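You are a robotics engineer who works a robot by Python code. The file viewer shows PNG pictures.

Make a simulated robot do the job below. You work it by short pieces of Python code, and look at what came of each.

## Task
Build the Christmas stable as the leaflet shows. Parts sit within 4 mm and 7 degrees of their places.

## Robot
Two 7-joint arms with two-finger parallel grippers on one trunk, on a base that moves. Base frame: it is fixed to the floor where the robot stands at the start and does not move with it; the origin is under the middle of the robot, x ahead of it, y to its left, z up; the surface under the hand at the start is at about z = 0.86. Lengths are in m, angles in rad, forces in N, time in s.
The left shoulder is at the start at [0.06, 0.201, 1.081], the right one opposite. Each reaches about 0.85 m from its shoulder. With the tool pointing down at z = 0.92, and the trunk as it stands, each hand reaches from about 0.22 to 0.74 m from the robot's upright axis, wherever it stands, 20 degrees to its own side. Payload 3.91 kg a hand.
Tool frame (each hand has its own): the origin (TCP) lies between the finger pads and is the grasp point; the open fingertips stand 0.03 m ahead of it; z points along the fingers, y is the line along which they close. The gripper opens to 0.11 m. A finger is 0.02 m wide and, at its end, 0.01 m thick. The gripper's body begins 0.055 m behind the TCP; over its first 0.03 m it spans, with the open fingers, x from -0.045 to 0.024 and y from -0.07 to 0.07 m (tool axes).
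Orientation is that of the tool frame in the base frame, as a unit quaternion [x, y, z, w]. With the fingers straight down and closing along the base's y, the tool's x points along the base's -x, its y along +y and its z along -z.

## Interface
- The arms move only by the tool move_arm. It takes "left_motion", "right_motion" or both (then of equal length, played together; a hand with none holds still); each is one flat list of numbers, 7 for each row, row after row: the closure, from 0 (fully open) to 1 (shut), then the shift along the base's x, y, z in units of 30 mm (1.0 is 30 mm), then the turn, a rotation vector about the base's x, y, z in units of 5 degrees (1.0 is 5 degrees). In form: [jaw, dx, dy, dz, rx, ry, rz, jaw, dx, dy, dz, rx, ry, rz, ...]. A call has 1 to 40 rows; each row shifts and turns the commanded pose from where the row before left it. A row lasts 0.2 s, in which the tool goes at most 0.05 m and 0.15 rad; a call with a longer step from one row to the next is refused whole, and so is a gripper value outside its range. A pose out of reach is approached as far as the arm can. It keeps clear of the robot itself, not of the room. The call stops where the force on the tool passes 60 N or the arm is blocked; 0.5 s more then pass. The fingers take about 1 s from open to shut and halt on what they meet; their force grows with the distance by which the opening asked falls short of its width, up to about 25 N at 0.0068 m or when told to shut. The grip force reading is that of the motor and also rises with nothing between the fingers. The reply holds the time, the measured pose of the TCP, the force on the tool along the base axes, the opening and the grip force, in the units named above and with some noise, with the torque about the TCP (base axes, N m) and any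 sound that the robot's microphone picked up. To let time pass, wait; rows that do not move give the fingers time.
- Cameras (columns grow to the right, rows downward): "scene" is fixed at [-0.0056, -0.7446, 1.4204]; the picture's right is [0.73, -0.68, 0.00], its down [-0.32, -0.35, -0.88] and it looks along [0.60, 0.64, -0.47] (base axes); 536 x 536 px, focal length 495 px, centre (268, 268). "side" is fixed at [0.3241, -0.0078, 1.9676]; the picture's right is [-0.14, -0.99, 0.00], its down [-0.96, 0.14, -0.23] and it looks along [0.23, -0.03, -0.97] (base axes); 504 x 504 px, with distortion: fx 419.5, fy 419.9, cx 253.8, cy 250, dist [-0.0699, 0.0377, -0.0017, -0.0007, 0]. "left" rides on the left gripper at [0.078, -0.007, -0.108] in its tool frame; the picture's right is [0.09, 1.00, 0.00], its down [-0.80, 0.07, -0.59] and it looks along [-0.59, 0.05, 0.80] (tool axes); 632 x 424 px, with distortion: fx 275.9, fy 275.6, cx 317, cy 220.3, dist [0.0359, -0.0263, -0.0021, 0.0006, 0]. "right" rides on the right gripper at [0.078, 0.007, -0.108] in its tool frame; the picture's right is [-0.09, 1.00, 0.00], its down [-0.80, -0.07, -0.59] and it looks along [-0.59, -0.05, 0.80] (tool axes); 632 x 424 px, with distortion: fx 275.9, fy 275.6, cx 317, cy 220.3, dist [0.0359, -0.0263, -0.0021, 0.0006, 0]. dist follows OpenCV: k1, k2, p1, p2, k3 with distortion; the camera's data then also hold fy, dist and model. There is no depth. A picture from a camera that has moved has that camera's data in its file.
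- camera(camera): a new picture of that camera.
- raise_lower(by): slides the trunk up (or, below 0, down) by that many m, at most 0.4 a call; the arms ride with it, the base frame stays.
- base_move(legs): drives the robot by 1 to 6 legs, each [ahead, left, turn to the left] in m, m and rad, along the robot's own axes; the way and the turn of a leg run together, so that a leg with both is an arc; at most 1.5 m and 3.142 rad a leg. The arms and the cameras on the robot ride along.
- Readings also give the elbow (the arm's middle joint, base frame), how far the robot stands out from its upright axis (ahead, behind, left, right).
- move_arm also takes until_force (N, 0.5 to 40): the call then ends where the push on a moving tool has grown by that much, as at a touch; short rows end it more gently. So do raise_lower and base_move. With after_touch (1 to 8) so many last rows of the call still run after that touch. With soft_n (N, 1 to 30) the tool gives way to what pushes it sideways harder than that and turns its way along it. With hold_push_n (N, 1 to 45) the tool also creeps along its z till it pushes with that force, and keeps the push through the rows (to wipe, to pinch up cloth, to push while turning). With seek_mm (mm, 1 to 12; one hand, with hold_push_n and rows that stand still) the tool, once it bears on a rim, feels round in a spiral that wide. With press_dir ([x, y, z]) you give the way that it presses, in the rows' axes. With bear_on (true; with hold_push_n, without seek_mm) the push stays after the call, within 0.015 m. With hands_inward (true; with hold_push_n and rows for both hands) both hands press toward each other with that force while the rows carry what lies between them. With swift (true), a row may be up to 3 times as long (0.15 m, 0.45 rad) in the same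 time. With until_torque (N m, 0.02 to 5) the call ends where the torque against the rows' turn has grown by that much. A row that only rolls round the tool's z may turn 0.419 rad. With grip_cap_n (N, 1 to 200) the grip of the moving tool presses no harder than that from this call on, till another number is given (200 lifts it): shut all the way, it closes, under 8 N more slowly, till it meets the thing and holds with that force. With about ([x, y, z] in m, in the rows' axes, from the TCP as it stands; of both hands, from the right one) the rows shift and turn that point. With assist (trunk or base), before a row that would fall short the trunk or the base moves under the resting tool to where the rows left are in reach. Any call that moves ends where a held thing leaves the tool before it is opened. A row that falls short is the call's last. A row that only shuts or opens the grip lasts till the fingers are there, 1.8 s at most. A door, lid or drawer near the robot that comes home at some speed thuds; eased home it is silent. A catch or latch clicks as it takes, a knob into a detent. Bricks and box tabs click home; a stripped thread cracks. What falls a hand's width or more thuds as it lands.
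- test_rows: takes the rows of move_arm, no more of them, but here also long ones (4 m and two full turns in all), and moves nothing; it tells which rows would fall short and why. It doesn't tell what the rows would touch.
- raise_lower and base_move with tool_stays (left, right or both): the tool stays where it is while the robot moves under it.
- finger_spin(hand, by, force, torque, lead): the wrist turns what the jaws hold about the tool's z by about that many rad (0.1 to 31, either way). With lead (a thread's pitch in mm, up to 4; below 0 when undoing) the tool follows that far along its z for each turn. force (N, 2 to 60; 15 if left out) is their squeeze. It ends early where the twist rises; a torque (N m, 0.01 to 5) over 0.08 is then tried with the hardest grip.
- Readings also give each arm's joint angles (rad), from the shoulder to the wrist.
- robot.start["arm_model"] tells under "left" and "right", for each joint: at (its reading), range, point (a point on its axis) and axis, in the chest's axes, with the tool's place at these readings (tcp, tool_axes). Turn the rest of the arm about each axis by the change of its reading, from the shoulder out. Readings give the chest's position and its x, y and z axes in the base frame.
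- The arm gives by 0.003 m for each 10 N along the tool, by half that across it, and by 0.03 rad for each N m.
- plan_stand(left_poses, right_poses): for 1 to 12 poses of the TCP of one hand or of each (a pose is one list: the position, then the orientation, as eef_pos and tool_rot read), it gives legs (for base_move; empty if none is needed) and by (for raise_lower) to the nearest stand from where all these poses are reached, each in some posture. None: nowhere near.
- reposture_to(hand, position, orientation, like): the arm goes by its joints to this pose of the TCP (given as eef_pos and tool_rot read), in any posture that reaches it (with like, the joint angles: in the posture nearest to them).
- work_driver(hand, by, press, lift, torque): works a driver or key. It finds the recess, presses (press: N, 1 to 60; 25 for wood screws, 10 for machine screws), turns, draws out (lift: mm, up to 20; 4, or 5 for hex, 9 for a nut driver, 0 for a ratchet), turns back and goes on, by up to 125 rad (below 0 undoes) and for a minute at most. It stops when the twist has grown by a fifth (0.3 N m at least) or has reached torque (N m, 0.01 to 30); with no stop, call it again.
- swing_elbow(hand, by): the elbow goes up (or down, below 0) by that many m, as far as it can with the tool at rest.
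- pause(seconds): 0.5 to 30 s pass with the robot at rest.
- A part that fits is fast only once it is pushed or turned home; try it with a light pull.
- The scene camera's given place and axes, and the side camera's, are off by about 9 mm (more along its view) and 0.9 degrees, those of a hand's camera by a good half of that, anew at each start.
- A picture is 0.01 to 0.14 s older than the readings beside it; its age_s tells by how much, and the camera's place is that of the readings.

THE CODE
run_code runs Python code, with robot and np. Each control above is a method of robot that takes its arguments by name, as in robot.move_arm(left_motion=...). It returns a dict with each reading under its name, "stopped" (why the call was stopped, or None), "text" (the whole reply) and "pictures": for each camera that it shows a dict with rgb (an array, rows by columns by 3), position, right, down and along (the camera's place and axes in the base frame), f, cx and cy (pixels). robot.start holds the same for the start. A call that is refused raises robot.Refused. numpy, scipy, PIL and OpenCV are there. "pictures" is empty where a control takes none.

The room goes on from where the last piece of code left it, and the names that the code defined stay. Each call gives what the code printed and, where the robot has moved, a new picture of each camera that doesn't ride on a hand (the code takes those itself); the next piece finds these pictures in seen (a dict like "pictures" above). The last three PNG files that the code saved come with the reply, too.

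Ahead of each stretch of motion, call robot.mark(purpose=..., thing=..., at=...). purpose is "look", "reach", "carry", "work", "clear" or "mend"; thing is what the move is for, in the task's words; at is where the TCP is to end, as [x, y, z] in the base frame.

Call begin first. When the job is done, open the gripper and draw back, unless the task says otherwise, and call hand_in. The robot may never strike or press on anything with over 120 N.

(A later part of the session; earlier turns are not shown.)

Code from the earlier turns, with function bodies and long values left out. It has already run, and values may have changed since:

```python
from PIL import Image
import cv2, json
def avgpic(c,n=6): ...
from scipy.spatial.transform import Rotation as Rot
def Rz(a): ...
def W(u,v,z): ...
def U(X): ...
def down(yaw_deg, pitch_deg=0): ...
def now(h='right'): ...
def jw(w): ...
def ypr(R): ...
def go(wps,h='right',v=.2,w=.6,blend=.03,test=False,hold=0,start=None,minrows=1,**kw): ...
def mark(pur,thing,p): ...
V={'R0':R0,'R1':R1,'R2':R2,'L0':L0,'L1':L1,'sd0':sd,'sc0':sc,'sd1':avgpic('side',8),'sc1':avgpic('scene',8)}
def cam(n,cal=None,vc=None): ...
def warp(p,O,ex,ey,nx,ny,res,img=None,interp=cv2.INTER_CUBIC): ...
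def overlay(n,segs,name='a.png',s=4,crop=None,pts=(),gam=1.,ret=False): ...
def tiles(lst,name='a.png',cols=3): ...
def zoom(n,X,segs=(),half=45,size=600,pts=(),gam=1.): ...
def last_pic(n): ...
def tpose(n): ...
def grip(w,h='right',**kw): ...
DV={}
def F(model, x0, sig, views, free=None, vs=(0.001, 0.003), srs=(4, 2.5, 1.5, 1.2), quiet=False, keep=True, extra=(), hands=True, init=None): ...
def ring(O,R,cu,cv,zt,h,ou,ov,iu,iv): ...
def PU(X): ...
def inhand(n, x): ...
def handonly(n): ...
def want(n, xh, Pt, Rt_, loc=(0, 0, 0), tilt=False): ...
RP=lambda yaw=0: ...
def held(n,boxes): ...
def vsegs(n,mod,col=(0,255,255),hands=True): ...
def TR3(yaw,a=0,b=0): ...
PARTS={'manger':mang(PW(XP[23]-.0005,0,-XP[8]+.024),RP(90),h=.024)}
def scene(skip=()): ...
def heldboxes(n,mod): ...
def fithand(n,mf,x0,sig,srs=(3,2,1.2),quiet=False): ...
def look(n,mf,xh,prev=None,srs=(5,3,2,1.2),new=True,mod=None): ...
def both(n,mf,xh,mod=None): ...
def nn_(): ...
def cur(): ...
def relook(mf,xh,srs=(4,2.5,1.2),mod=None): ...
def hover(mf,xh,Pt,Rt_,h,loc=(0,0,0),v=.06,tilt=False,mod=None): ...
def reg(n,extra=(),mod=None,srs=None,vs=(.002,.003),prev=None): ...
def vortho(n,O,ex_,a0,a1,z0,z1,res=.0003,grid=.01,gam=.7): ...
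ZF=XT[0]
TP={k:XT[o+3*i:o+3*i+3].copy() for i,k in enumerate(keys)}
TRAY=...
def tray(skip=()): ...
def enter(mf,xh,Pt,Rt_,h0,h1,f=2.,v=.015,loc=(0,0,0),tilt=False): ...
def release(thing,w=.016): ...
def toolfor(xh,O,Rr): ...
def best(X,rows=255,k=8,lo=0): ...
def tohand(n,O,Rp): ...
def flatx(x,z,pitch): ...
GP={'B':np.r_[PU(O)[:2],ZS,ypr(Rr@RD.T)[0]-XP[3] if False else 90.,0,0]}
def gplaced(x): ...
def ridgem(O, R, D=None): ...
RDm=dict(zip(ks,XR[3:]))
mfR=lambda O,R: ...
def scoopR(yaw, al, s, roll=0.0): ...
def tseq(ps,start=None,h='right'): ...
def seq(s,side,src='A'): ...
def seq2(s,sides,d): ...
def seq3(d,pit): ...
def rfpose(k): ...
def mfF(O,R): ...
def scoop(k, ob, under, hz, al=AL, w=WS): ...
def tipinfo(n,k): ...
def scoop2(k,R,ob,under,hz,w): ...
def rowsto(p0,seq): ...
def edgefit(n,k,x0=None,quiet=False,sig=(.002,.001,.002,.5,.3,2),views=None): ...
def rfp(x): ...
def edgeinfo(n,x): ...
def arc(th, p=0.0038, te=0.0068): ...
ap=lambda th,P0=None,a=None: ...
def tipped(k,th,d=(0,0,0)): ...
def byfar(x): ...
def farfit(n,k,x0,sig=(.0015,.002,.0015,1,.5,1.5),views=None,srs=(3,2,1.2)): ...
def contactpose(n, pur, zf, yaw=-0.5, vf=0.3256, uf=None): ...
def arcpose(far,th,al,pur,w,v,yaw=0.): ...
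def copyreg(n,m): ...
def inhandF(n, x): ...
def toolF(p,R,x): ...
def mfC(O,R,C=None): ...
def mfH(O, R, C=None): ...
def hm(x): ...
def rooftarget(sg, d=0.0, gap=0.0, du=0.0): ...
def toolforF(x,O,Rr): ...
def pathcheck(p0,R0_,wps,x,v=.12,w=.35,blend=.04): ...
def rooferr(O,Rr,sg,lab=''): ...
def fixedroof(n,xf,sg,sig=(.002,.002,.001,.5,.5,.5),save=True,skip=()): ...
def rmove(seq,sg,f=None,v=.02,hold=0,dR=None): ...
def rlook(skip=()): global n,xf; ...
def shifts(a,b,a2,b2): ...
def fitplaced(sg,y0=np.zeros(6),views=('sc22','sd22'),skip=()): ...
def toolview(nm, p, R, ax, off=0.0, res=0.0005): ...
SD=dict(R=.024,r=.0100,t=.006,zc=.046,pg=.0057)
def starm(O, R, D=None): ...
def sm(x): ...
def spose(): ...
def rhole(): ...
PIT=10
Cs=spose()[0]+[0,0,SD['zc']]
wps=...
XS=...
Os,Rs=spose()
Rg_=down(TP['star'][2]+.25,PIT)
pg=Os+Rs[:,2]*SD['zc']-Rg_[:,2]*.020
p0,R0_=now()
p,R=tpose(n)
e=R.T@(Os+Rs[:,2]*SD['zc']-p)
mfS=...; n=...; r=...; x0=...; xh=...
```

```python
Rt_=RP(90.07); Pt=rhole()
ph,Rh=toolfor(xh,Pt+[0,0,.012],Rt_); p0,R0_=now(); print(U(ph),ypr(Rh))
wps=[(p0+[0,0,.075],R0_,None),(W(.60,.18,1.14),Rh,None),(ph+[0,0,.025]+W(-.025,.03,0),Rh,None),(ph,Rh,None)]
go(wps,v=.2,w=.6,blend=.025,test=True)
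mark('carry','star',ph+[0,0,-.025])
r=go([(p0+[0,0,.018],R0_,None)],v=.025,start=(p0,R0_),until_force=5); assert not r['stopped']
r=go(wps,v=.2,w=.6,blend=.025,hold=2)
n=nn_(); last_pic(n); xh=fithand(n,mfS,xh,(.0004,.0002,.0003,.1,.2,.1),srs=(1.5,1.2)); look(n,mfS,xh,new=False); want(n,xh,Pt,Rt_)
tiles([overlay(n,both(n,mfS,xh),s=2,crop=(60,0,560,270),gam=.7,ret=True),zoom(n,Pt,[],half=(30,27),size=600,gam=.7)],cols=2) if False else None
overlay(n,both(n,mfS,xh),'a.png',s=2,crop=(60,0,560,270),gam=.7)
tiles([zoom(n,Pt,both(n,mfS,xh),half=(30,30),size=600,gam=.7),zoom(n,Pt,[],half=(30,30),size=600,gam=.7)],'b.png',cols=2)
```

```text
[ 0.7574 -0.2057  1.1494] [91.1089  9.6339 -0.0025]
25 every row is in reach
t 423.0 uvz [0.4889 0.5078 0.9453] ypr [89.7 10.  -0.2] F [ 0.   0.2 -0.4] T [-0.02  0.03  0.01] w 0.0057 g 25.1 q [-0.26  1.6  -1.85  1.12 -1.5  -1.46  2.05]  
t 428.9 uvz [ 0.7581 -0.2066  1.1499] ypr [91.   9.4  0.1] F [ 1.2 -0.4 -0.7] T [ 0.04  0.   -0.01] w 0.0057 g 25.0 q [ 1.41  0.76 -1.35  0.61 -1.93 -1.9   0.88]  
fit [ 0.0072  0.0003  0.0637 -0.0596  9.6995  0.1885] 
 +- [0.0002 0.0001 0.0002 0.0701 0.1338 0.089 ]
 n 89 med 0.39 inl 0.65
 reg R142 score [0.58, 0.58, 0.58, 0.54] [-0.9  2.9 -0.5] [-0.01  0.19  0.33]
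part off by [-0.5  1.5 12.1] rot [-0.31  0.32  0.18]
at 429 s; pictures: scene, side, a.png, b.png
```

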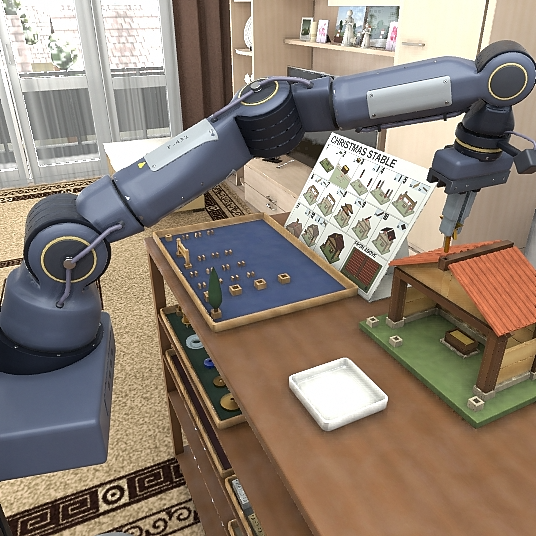

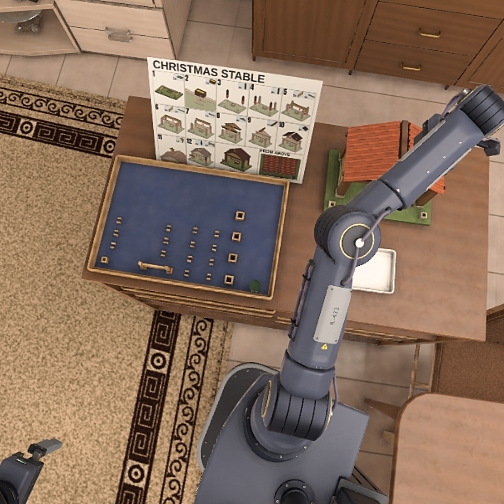

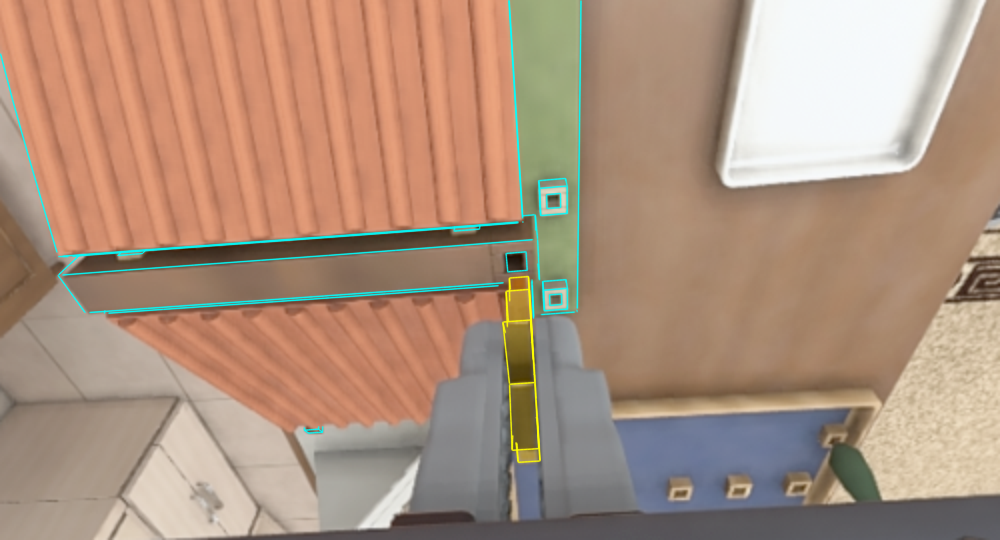

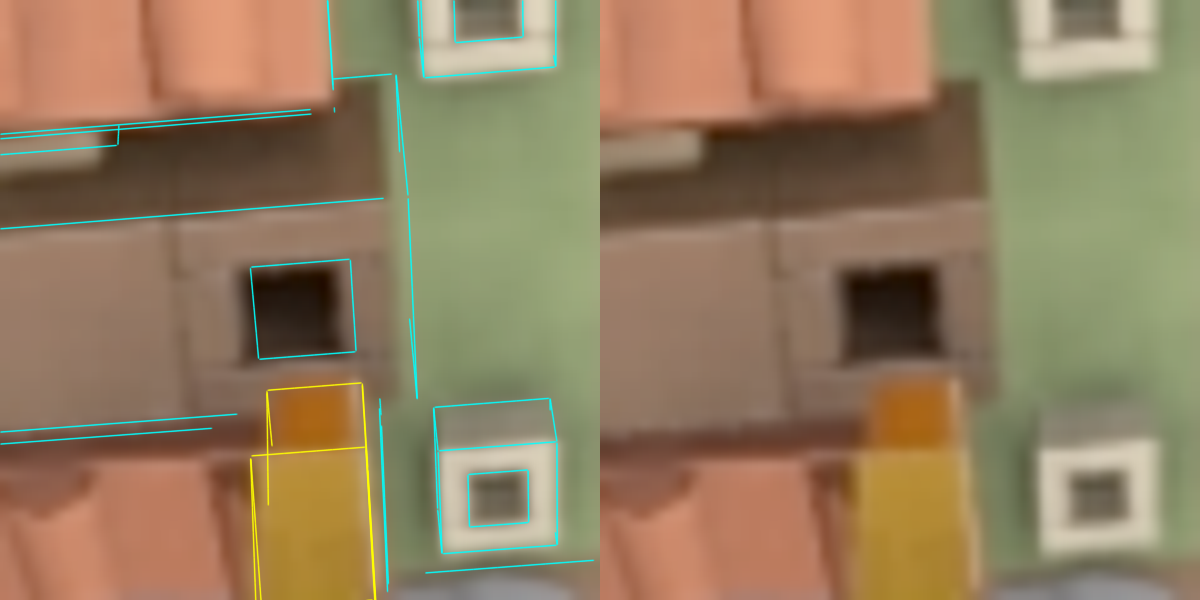

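```python
def fitridge(n):
    hs=RDm['hs']
    def m(x):
        O,R=gplaced(GP['R']+[x[0],x[1],0,0,0,0]); A,B,occ=ridgem(O,R@Rz(np.pi),dict(RDm,hs=x[2]))
        # only the front 3 cm of the ridge's edges
        la=lambda X:(X-O)@R[:,0]; A=A.copy();B=B.copy(); keep=(la(A)<-.045)|(la(B)<-.045)
        for P_,Q_ in((A,B),(B,A)):
            k=keep&(la(P_)>-.045); t=(la(P_[k])+.045)/(la(P_[k])-la(Q_[k])); P_[k]+=t[:,None]*(Q_[k]-P_[k])
        return A[keep],B[keep],occ
    x=F(m,[0,0,hs],[.001,.001,.0003],[n],free=[],extra=scene(skip=['ridge'])[2],srs=(2,1.5,1.2)); GP['R']=GP['R']+[x[0],x[1],0,0,0,0]; RDm['hs']=x[2]; PARTS['ridge']=mfR(*gplaced(GP['R']))
fitridge(n); Pt=rhole(); print(PU(Pt))
x=F(lambda x:starm(*inhand(n,xh+[x[1],x[2],0,0,0,0]),dict(SD,pg=x[0])),[.0055,0,0],[.0005,.0003,.0002],[n],free=[],hands=False,extra=handonly(n),srs=(1.5,1.2)); SD['pg']=x[0]
hover(mfS,xh,Pt,Rt_,.0025,v=.015); n=cur(); fitridge(n); Pt=rhole(); want(n,xh,Pt,Rt_)
tiles([zoom(n,Pt,both(n,mfS,xh),half=(20,20),size=500,gam=.7),zoom(n,Pt,[],half=(20,20),size=500,gam=.7)],'b.png',cols=2)
```

```text
fit [0.0009 0.0002 0.0063] 
 +- [0.0001 0.0001 0.0002]
 n 53 med 0.19 inl 0.96
[-0.0692  0.0013  0.1826]
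fit [ 0.0059  0.     -0.    ] 
 +- [0.0002 0.0001 0.    ]
 n 86 med 0.38 inl 0.65
part off by [-1.4  1.2 12.1] rot [-0.31  0.32  0.18]
t 430.6 uvz [ 0.7589 -0.2067  1.1407] ypr [91.1  9.5 -0. ] F [-0.2 -0.1 -0.3] T [ 0.    0.   -0.02] w 0.0057 g 25.0 q [ 1.4   0.77 -1.35  0.64 -1.93 -1.88  0.87]  
 reg R143 score [0.71, 0.71, 0.67, 0.66] [-0.7  2.6 -0.2] [-0.18  0.32  0.19]
part off by [-0.5  0.6  3.2] rot [-0.41  0.37  0.12]
fit [0.0003 0.0001 0.0063] 
 +- [0.0001 0.0001 0.0003]
 n 42 med 0.17 inl 0.95
part off by [-0.8  0.6  3.2] rot [-0.41  0.37  0.12]
at 431 s; pictures: scene, side, b.png
```

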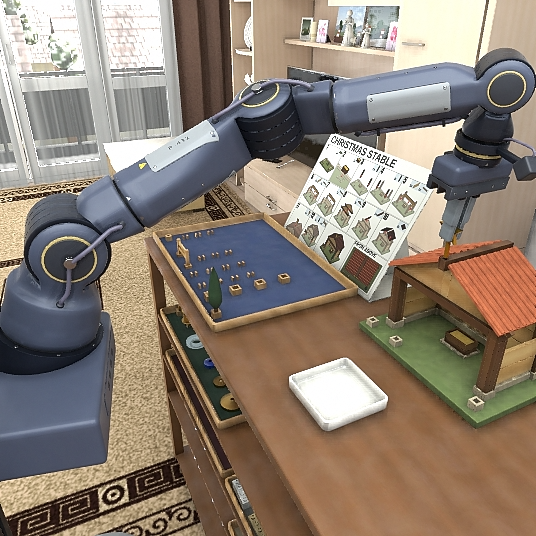

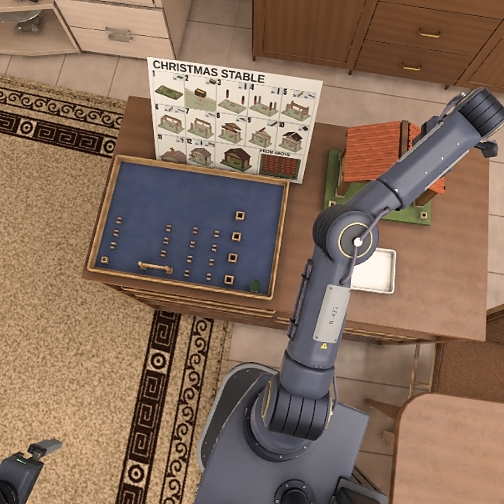

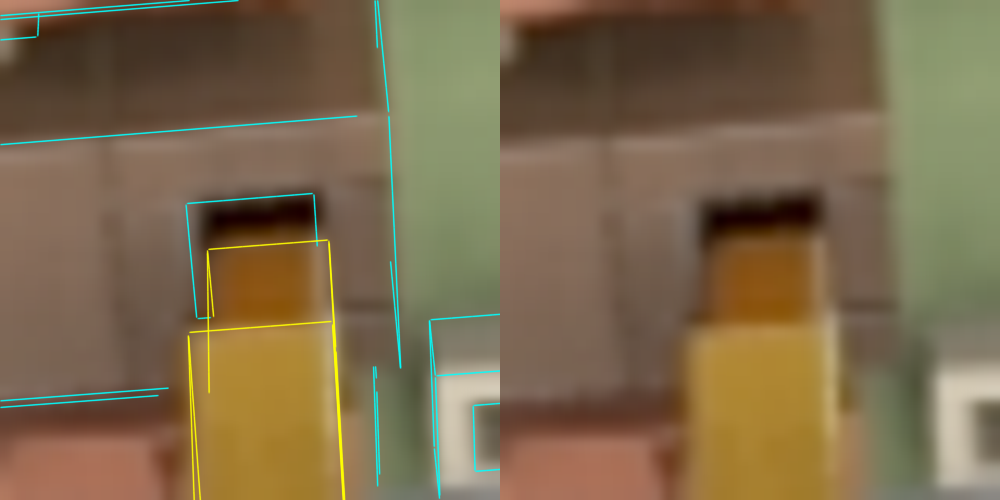

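```python
r=enter(mfS,xh,Pt,Rt_,.002,-.005,f=1.6,v=.006); n=cur()
tiles([zoom(n,Pt,both(n,mfS,xh),half=(20,20),size=500,gam=.7),zoom(n,Pt,[],half=(20,20),size=500,gam=.7)],'b.png',cols=2)
```

```text
part off by [-0.8  0.6  3.2] rot [-0.41  0.37  0.12]
t 433.1 uvz [ 0.7589 -0.2078  1.1335] ypr [91.   9.5 -0. ] F [-0.2  0.8  0.3] T [0.   0.   0.03] w 0.0057 g 25.6 q [ 1.4   0.78 -1.35  0.65 -1.93 -1.86  0.86]  
 reg R144 score [0.75, 0.75, 0.71, 0.71] [ 0.1  3.3 -0.9] [-0.21  0.39  0.19]
part off by [-0.1  0.1 -4.7] rot [-0.44  0.44  0.08]
at 433 s; pictures: scene, side, b.png
```

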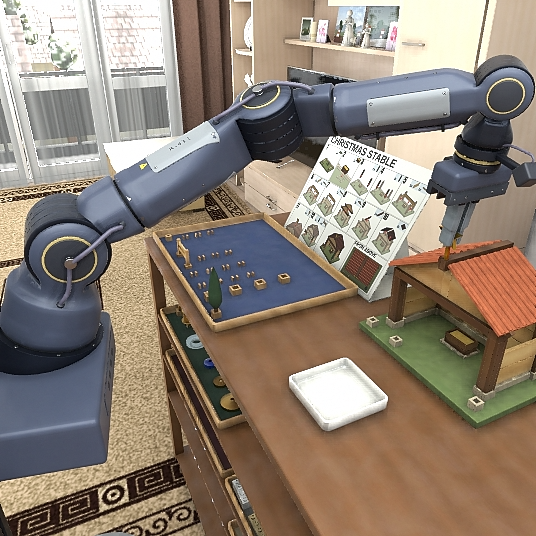

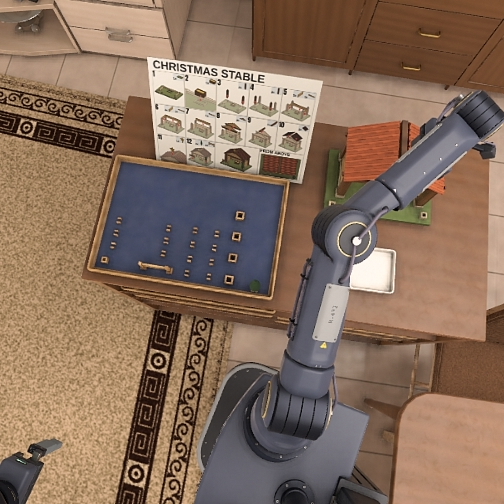

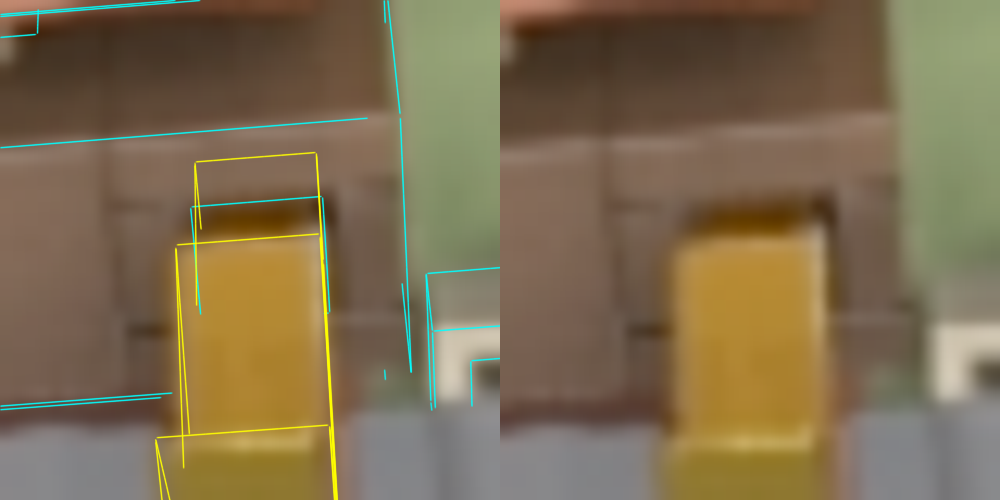

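```python
def faceview(nm):
    O,R=gplaced(GP['R']); C=O+R@[-RDm['L']/2-.001,.012,RDm['h']+.004]
    im=warp(cam(nm),C,-R[:,1],-R[:,2],400,430,.00006); im=(255*(im/255.)**.5).astype(np.uint8)
    for k in range(0,22,2): cv2.line(im,(0,int((.004+k*.001)/.00006)),(14,int((.004+k*.001)/.00006)),(0,255,255),1); cv2.putText(im,str(k),(16,int((.004+k*.001)/.00006)+4),0,.4,(255,255,255),1)
    return im
tiles([faceview(k) for k in['R124','R125','R126','R127']],cols=4)
```

```text
at 433 s; pictures: a.png
```

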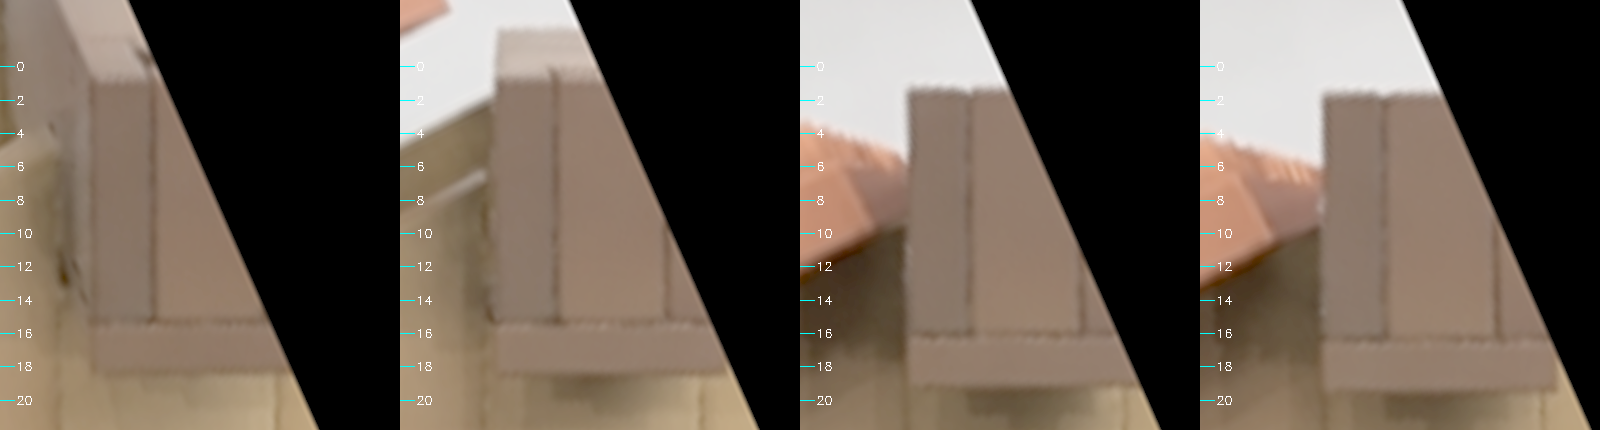

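```python
p0,R0_=now(); r=go([(p0+[0,0,-.0087],R0_,None)],v=.008,start=(p0,R0_),until_force=1.3)
n=relook(mfS,xh); want(n,xh,Pt,Rt_); O,Rr=inhand(n,xh); dz=(O-Pt)[2]
if dz<-.012:
    release('star',.02); n=nn_(); last_pic(n); PARTS['star']=starm(Pt+[0,0,-.0145],Rt_); reg(n,mod=scene())
    xs=F(lambda x:starm(Pt+RP(0)@x[:3],RP(90+x[3])@Rot.from_rotvec(np.radians([x[4],x[5],0])).as_matrix()),[0,0,-.0145,0,0,0],[.0004,.0004,.001,3,2,2],[n],free=[],extra=scene(skip=['star'])[2],srs=(2,1.2))
V['sc23']=avgpic('scene',10); copyreg('sc23','scS')
tiles([zoom(n,Pt+[0,0,.02],vsegs(n,scene()),half=(50,50),size=500,gam=.7),zoom('sc23',Pt+[0,0,.0],[],half=(45,45),size=500,gam=.8)],cols=2)
```

```text
t 435.1 uvz [ 0.7586 -0.2087  1.1241] ypr [91.1  9.5  0. ] F [-0.5  0.3 -0.2] T [-0.01 -0.01  0.01] w 0.0057 g 24.9 q [ 1.38  0.79 -1.36  0.68 -1.93 -1.85  0.85]  
 reg R145 score [0.77, 0.77, 0.7, 0.7] [ 0.5  4.2 -0.1] [-0.22  0.34  0.14]
part off by [ -0.    0.1 -13.2] rot [-0.44  0.43  0.12]
t 435.9 uvz [ 0.7591 -0.2066  1.1237] ypr [90.7  9.6  0.2] F [-0.1 -0.6 -0.8] T [ 0.   -0.01  0.01] w 0.02 g 0.1 q [ 1.39  0.79 -1.35  0.67 -1.93 -1.85  0.86]  
 reg R146 score [0.63, 0.63, 0.6, 0.56] [-0.4  1.9  0.7] [-0.14  0.07  0.19]
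fit [-0.0002 -0.0002 -0.0137 -0.5464  0.3529 -0.244 ] 
 +- [0.0001 0.0003 0.0003 0.1227 0.1011 0.2354]
 n 133 med 0.22 inl 0.87
at 436 s; pictures: scene, side, a.png
```

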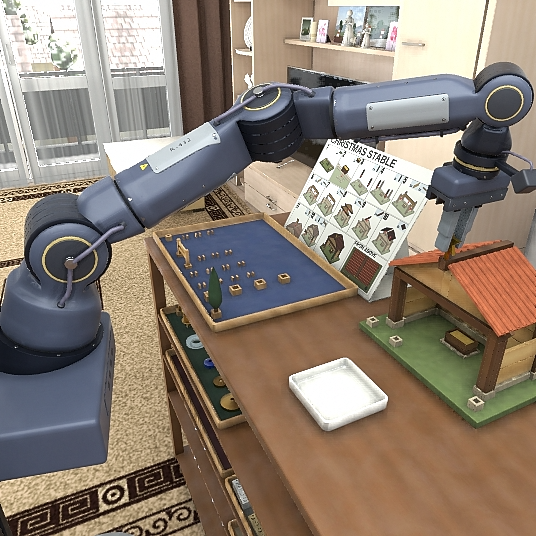

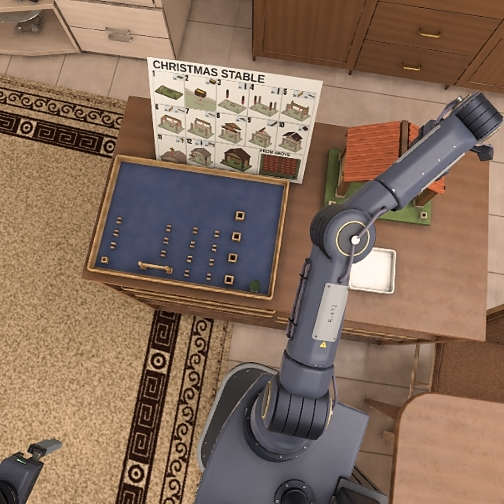

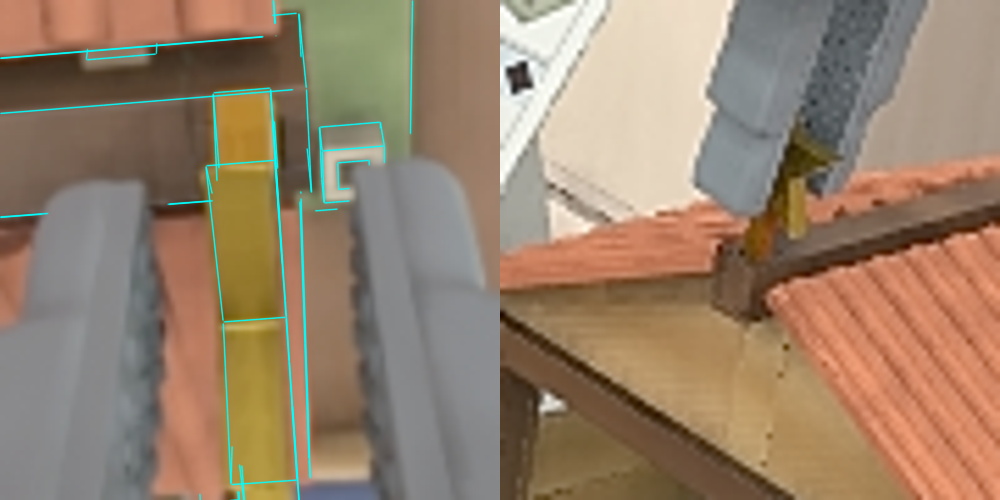

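```python
XT=W(.472,.101,.92)
print(best(XT,k=14)); print(best(W(.472,.101,.875),k=14))
V['sc24']=avgpic('scene',10); copyreg('sc24','scT'); V['sd24']=avgpic('side',10); copyreg('sd24','sdS')
L=[zoom(n,XT,half=h,size=600) for n,h in [('sc24',60),('sd24',40),('R65',90),('R84',90),('R91',90),('R18',90),('R142',90)]]
tiles(L,'a.png',3)
```

```text
[(0.174, 'R92', 63, 43), (0.174, 'R93', 63, 43), (0.217, 'R91', 62, 54), (0.237, 'R27', 129, 66), (0.274, 'R11', -11, 68), (0.292, 'R18', 46, 48), (0.482, 'R0', -104, 51), (0.566, 'R145', -54, 31), (0.566, 'R146', -54, 31), (0.57, 'R144', -54, 32), (0.574, 'R143', -54, 33), (0.578, 'R142', -54, 33)]
[(0.207, 'R92', 63, 52), (0.207, 'R93', 63, 52), (0.254, 'R91', 62, 60), (0.279, 'R27', 129, 70), (0.317, 'R11', -11, 71), (0.327, 'R18', 46, 54), (0.493, 'R32', -42, 36), (0.518, 'R0', -104, 54), (0.59, 'R146', -54, 35), (0.591, 'R145', -54, 35), (0.595, 'R144', -54, 36), (0.599, 'R143', -54, 36), (0.604, 'R142', -54, 37)]
at 436 s; pictures: a.png
```

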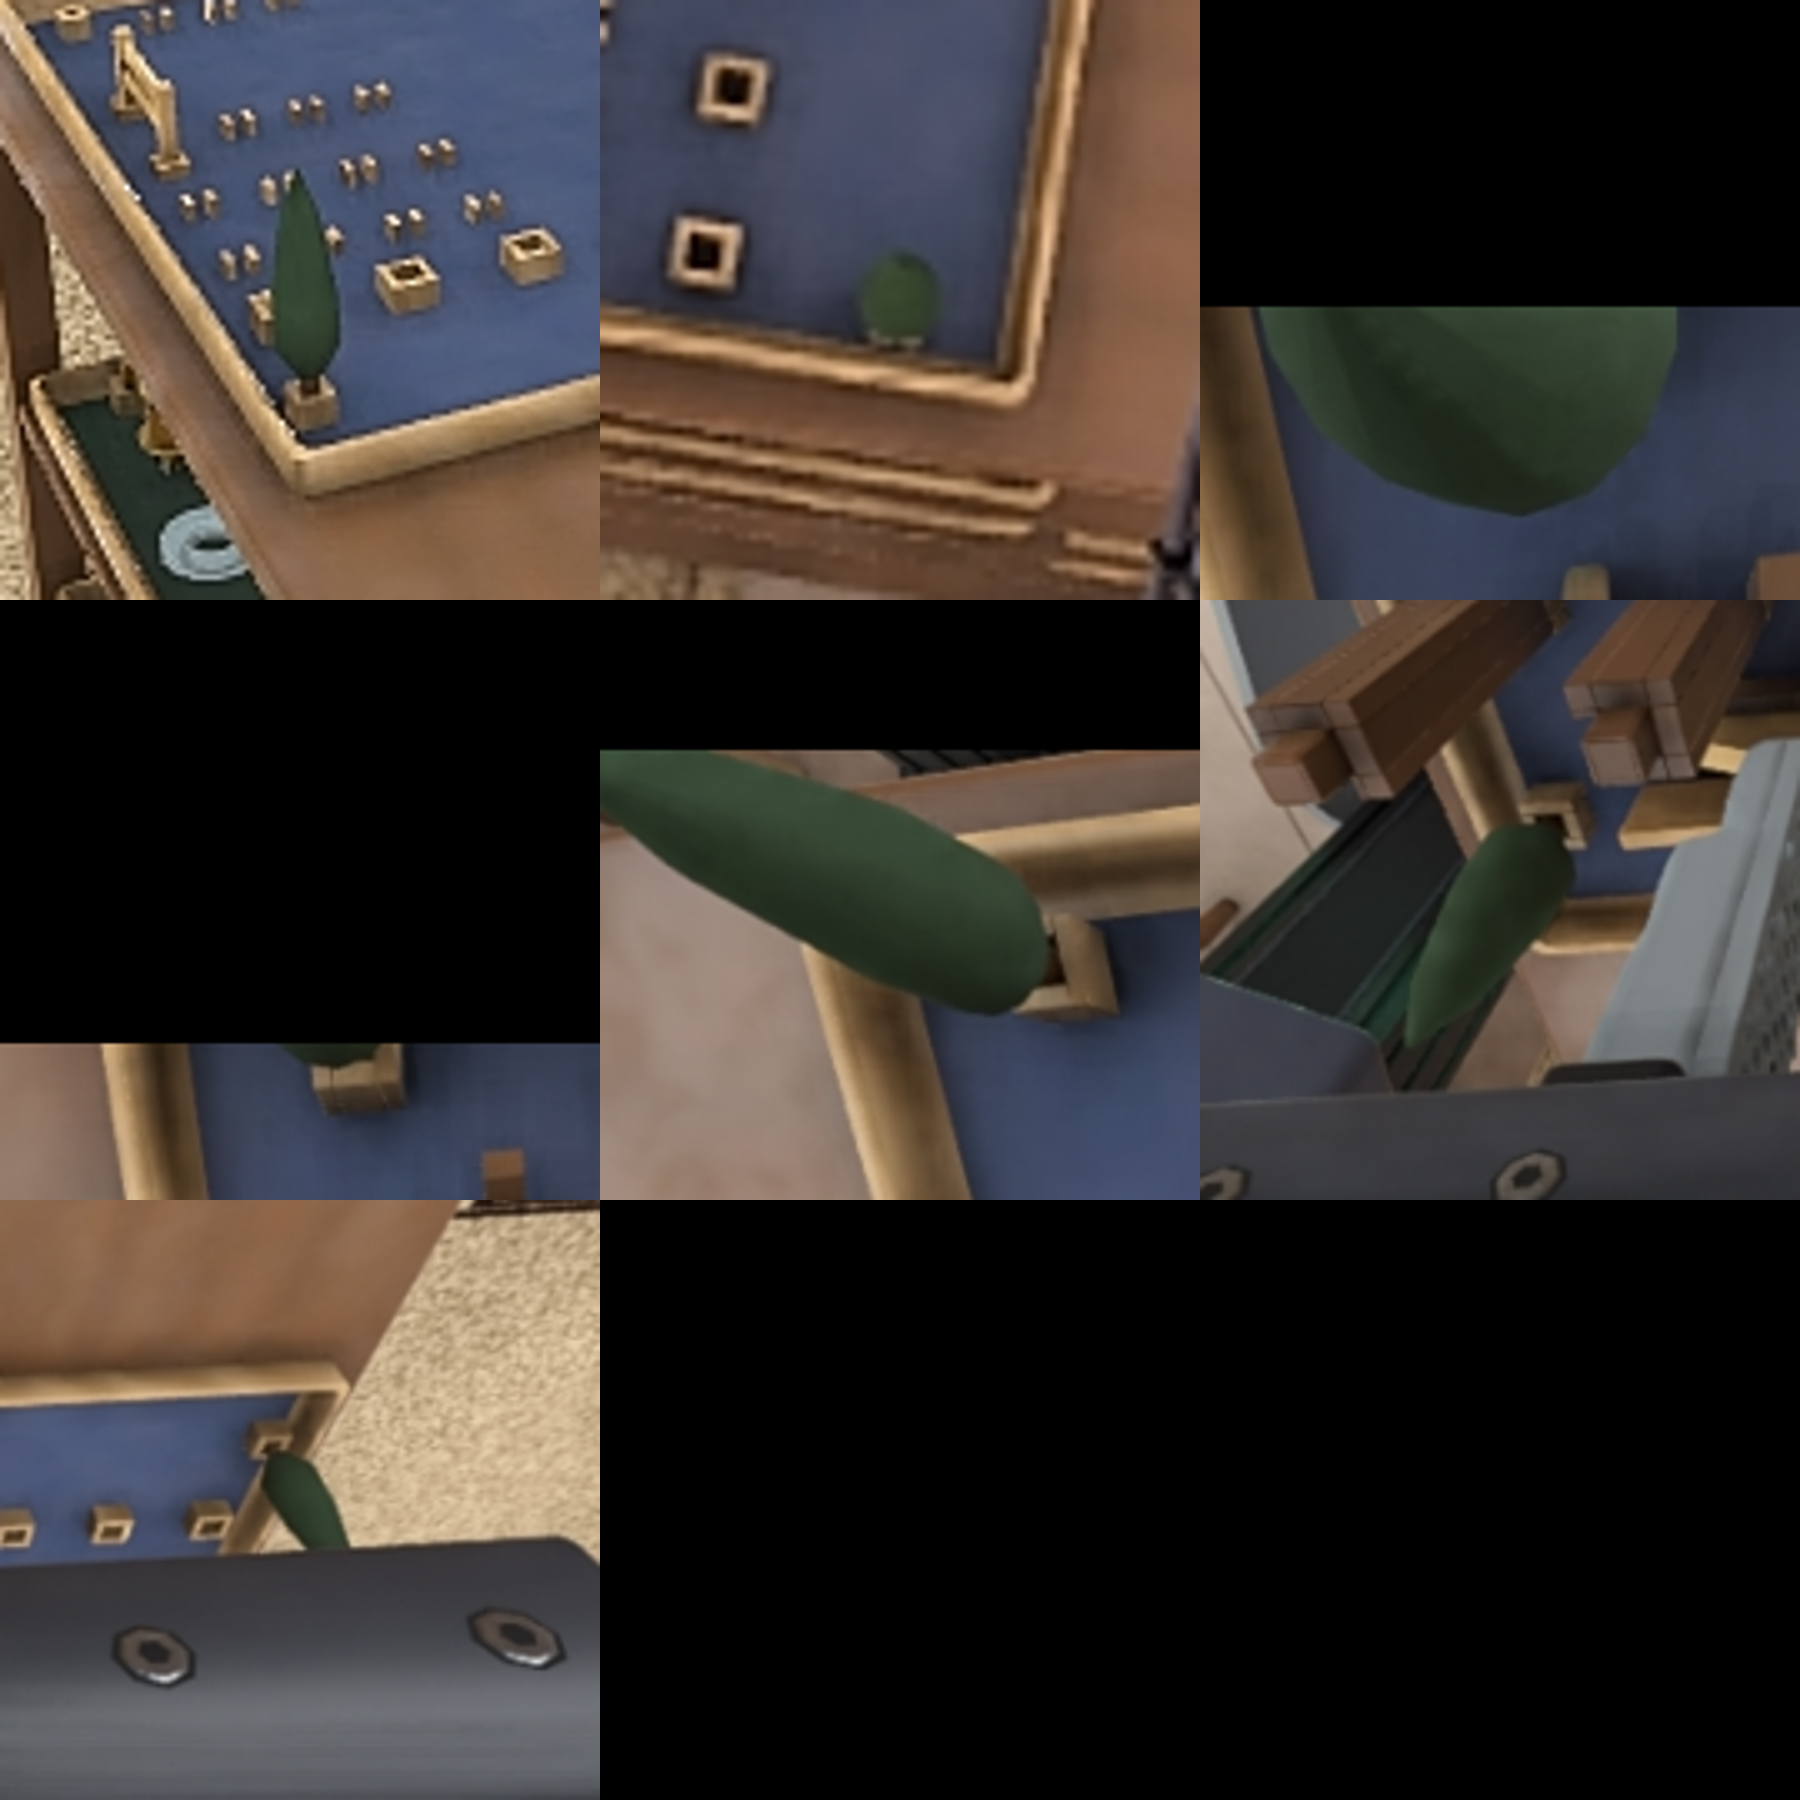

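```python
O=W(.472,.101,0)
def exv(n,O):
    d=O[:2]-cam(n)['position'][:2]; d/=np.linalg.norm(d); return np.array([d[1],-d[0],0])
L=[vortho(n,O,exv(n,O),-.03,.03,.855,.995,res=.00016) for n in ['sc24','R92','R91','R18','R146']]
tiles(L,'a.png',5)
print([ (n,n in DV) for n in ['sc24','R92','R91','R18','R146','R93','R27','R11']])
import os; print([f for f in os.listdir('.') if f.endswith('png')])
for n in ['R92','R146']: Image.fromarray(V[n]['rgb']).resize((1264,848),Image.BICUBIC).save(n+'.png')
```

```text
[('sc24', True), ('R92', True), ('R91', True), ('R18', True), ('R146', True), ('R93', True), ('R27', True), ('R11', True)]
['r.png', 'a.png', 'c.png', 's.png', 'sc.png', 'l.png', 'sc2.png', 'b.png']
at 436 s; pictures: a.png, R92.png, R146.png
```

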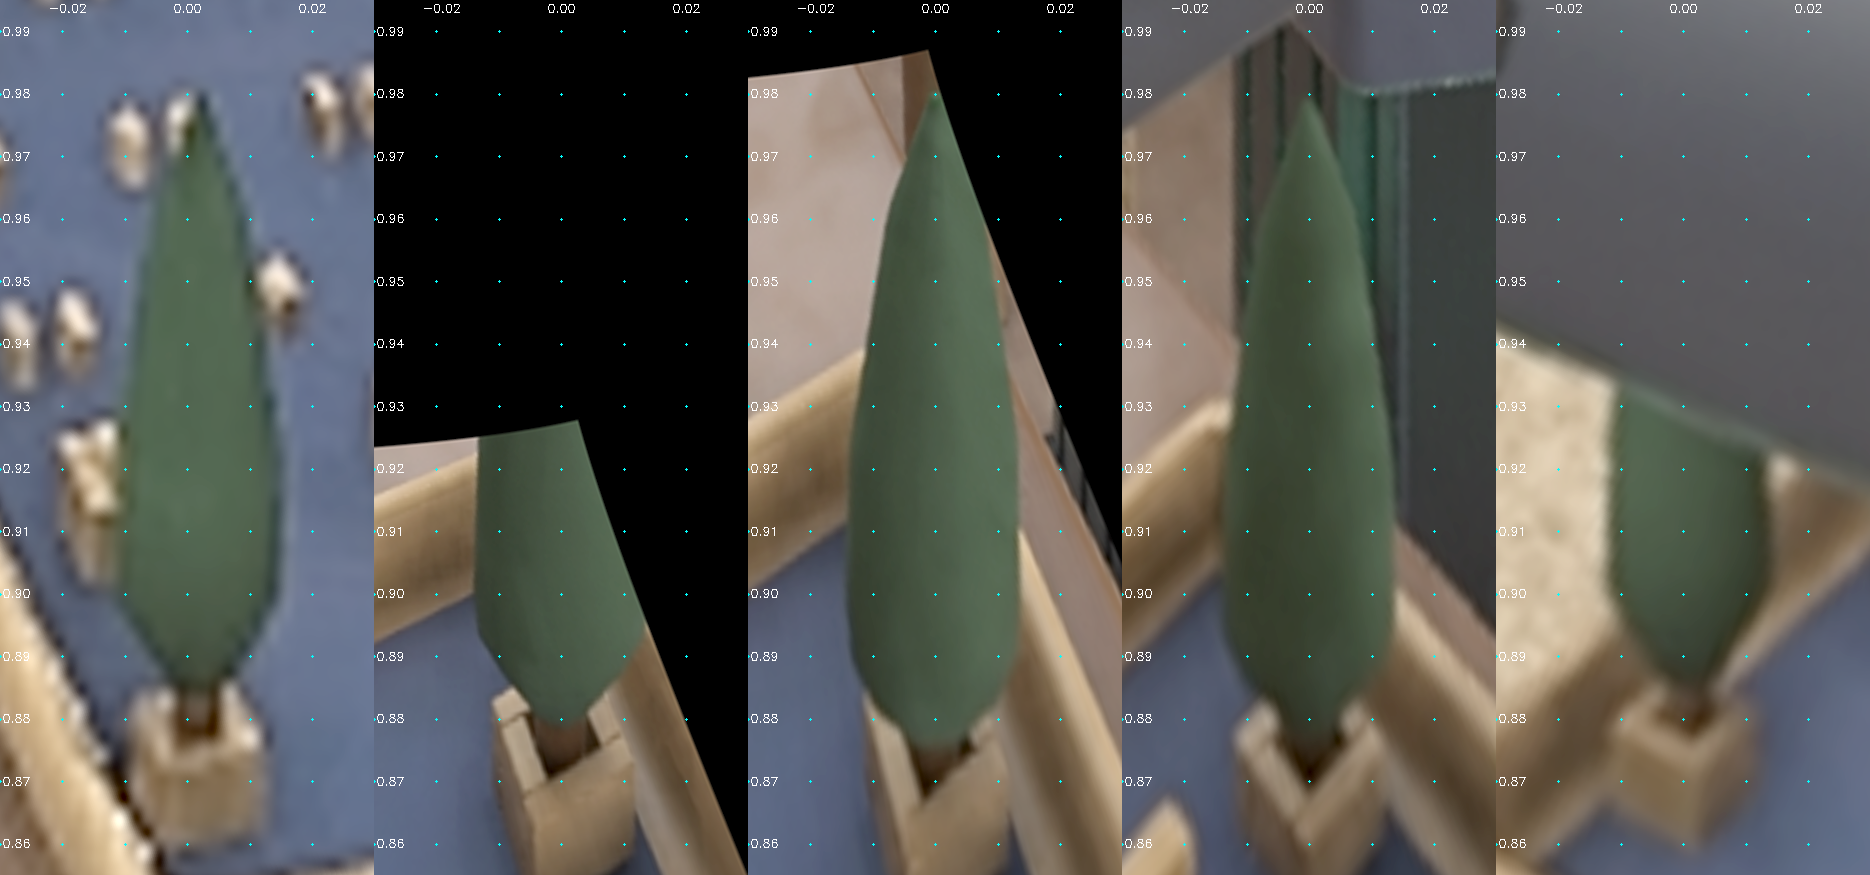

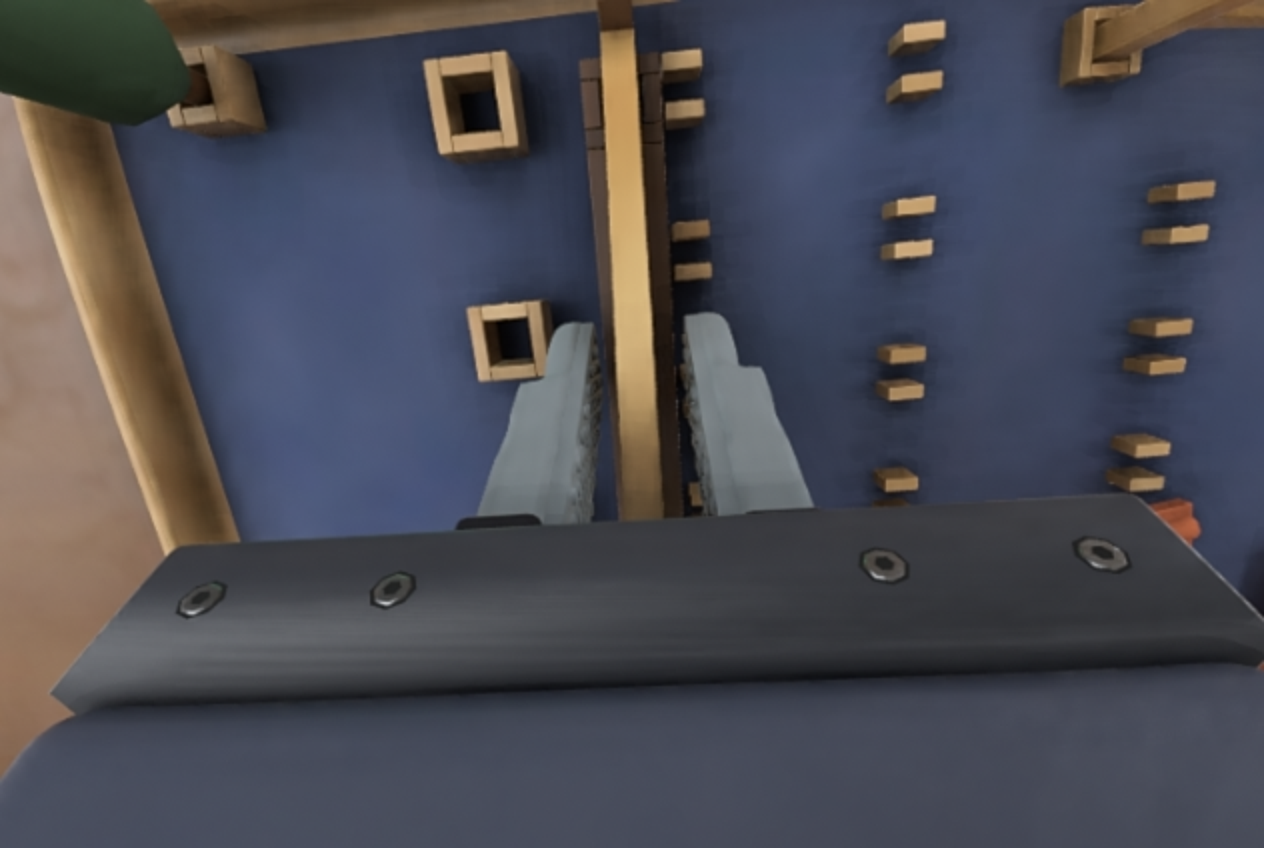

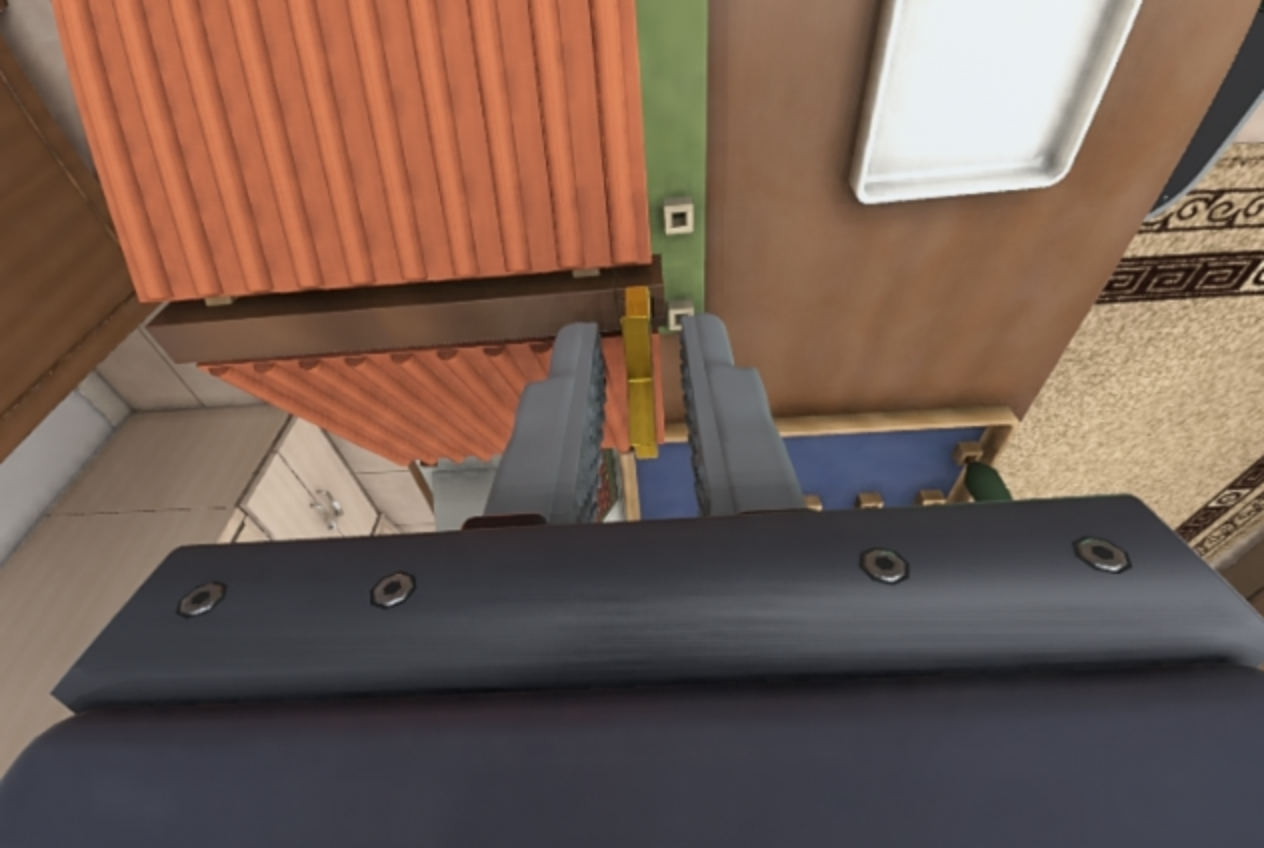

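```python
XL=W(.86,.22,.99)
print(best(XL,k=10)); print(best(W(.81,.07,.90),k=10))
e1=W(0,-1,0); a=W(.939,.43,1.124); d=W(.788,.43,.867)-a; Ld=np.linalg.norm(d); d/=Ld
def leaf(n,res=.0004): return warp(cam(n),a,e1,d,int(.417/res),int(Ld/res),res)
L=[leaf(n,.00045) for n in ['R0','R1','L0','L1']]
tiles(L,'a.png',2)
```

```text
[(0.237, 'R2', 175, 36), (0.277, 'R12', -149, 32), (0.344, 'R123', 179, 14), (0.507, 'R1', -177, 44)]
[(0.242, 'R57', -109, 46), (0.274, 'R37', -108, 52), (0.28, 'R56', -110, 52), (0.305, 'R36', -108, 57), (0.306, 'R55', -109, 57), (0.314, 'R35', -110, 58), (0.314, 'R54', -109, 57), (0.318, 'R2', 130, 46), (0.355, 'R32', -99, 48), (0.356, 'R18', 140, 42)]
at 436 s; pictures: a.png
```

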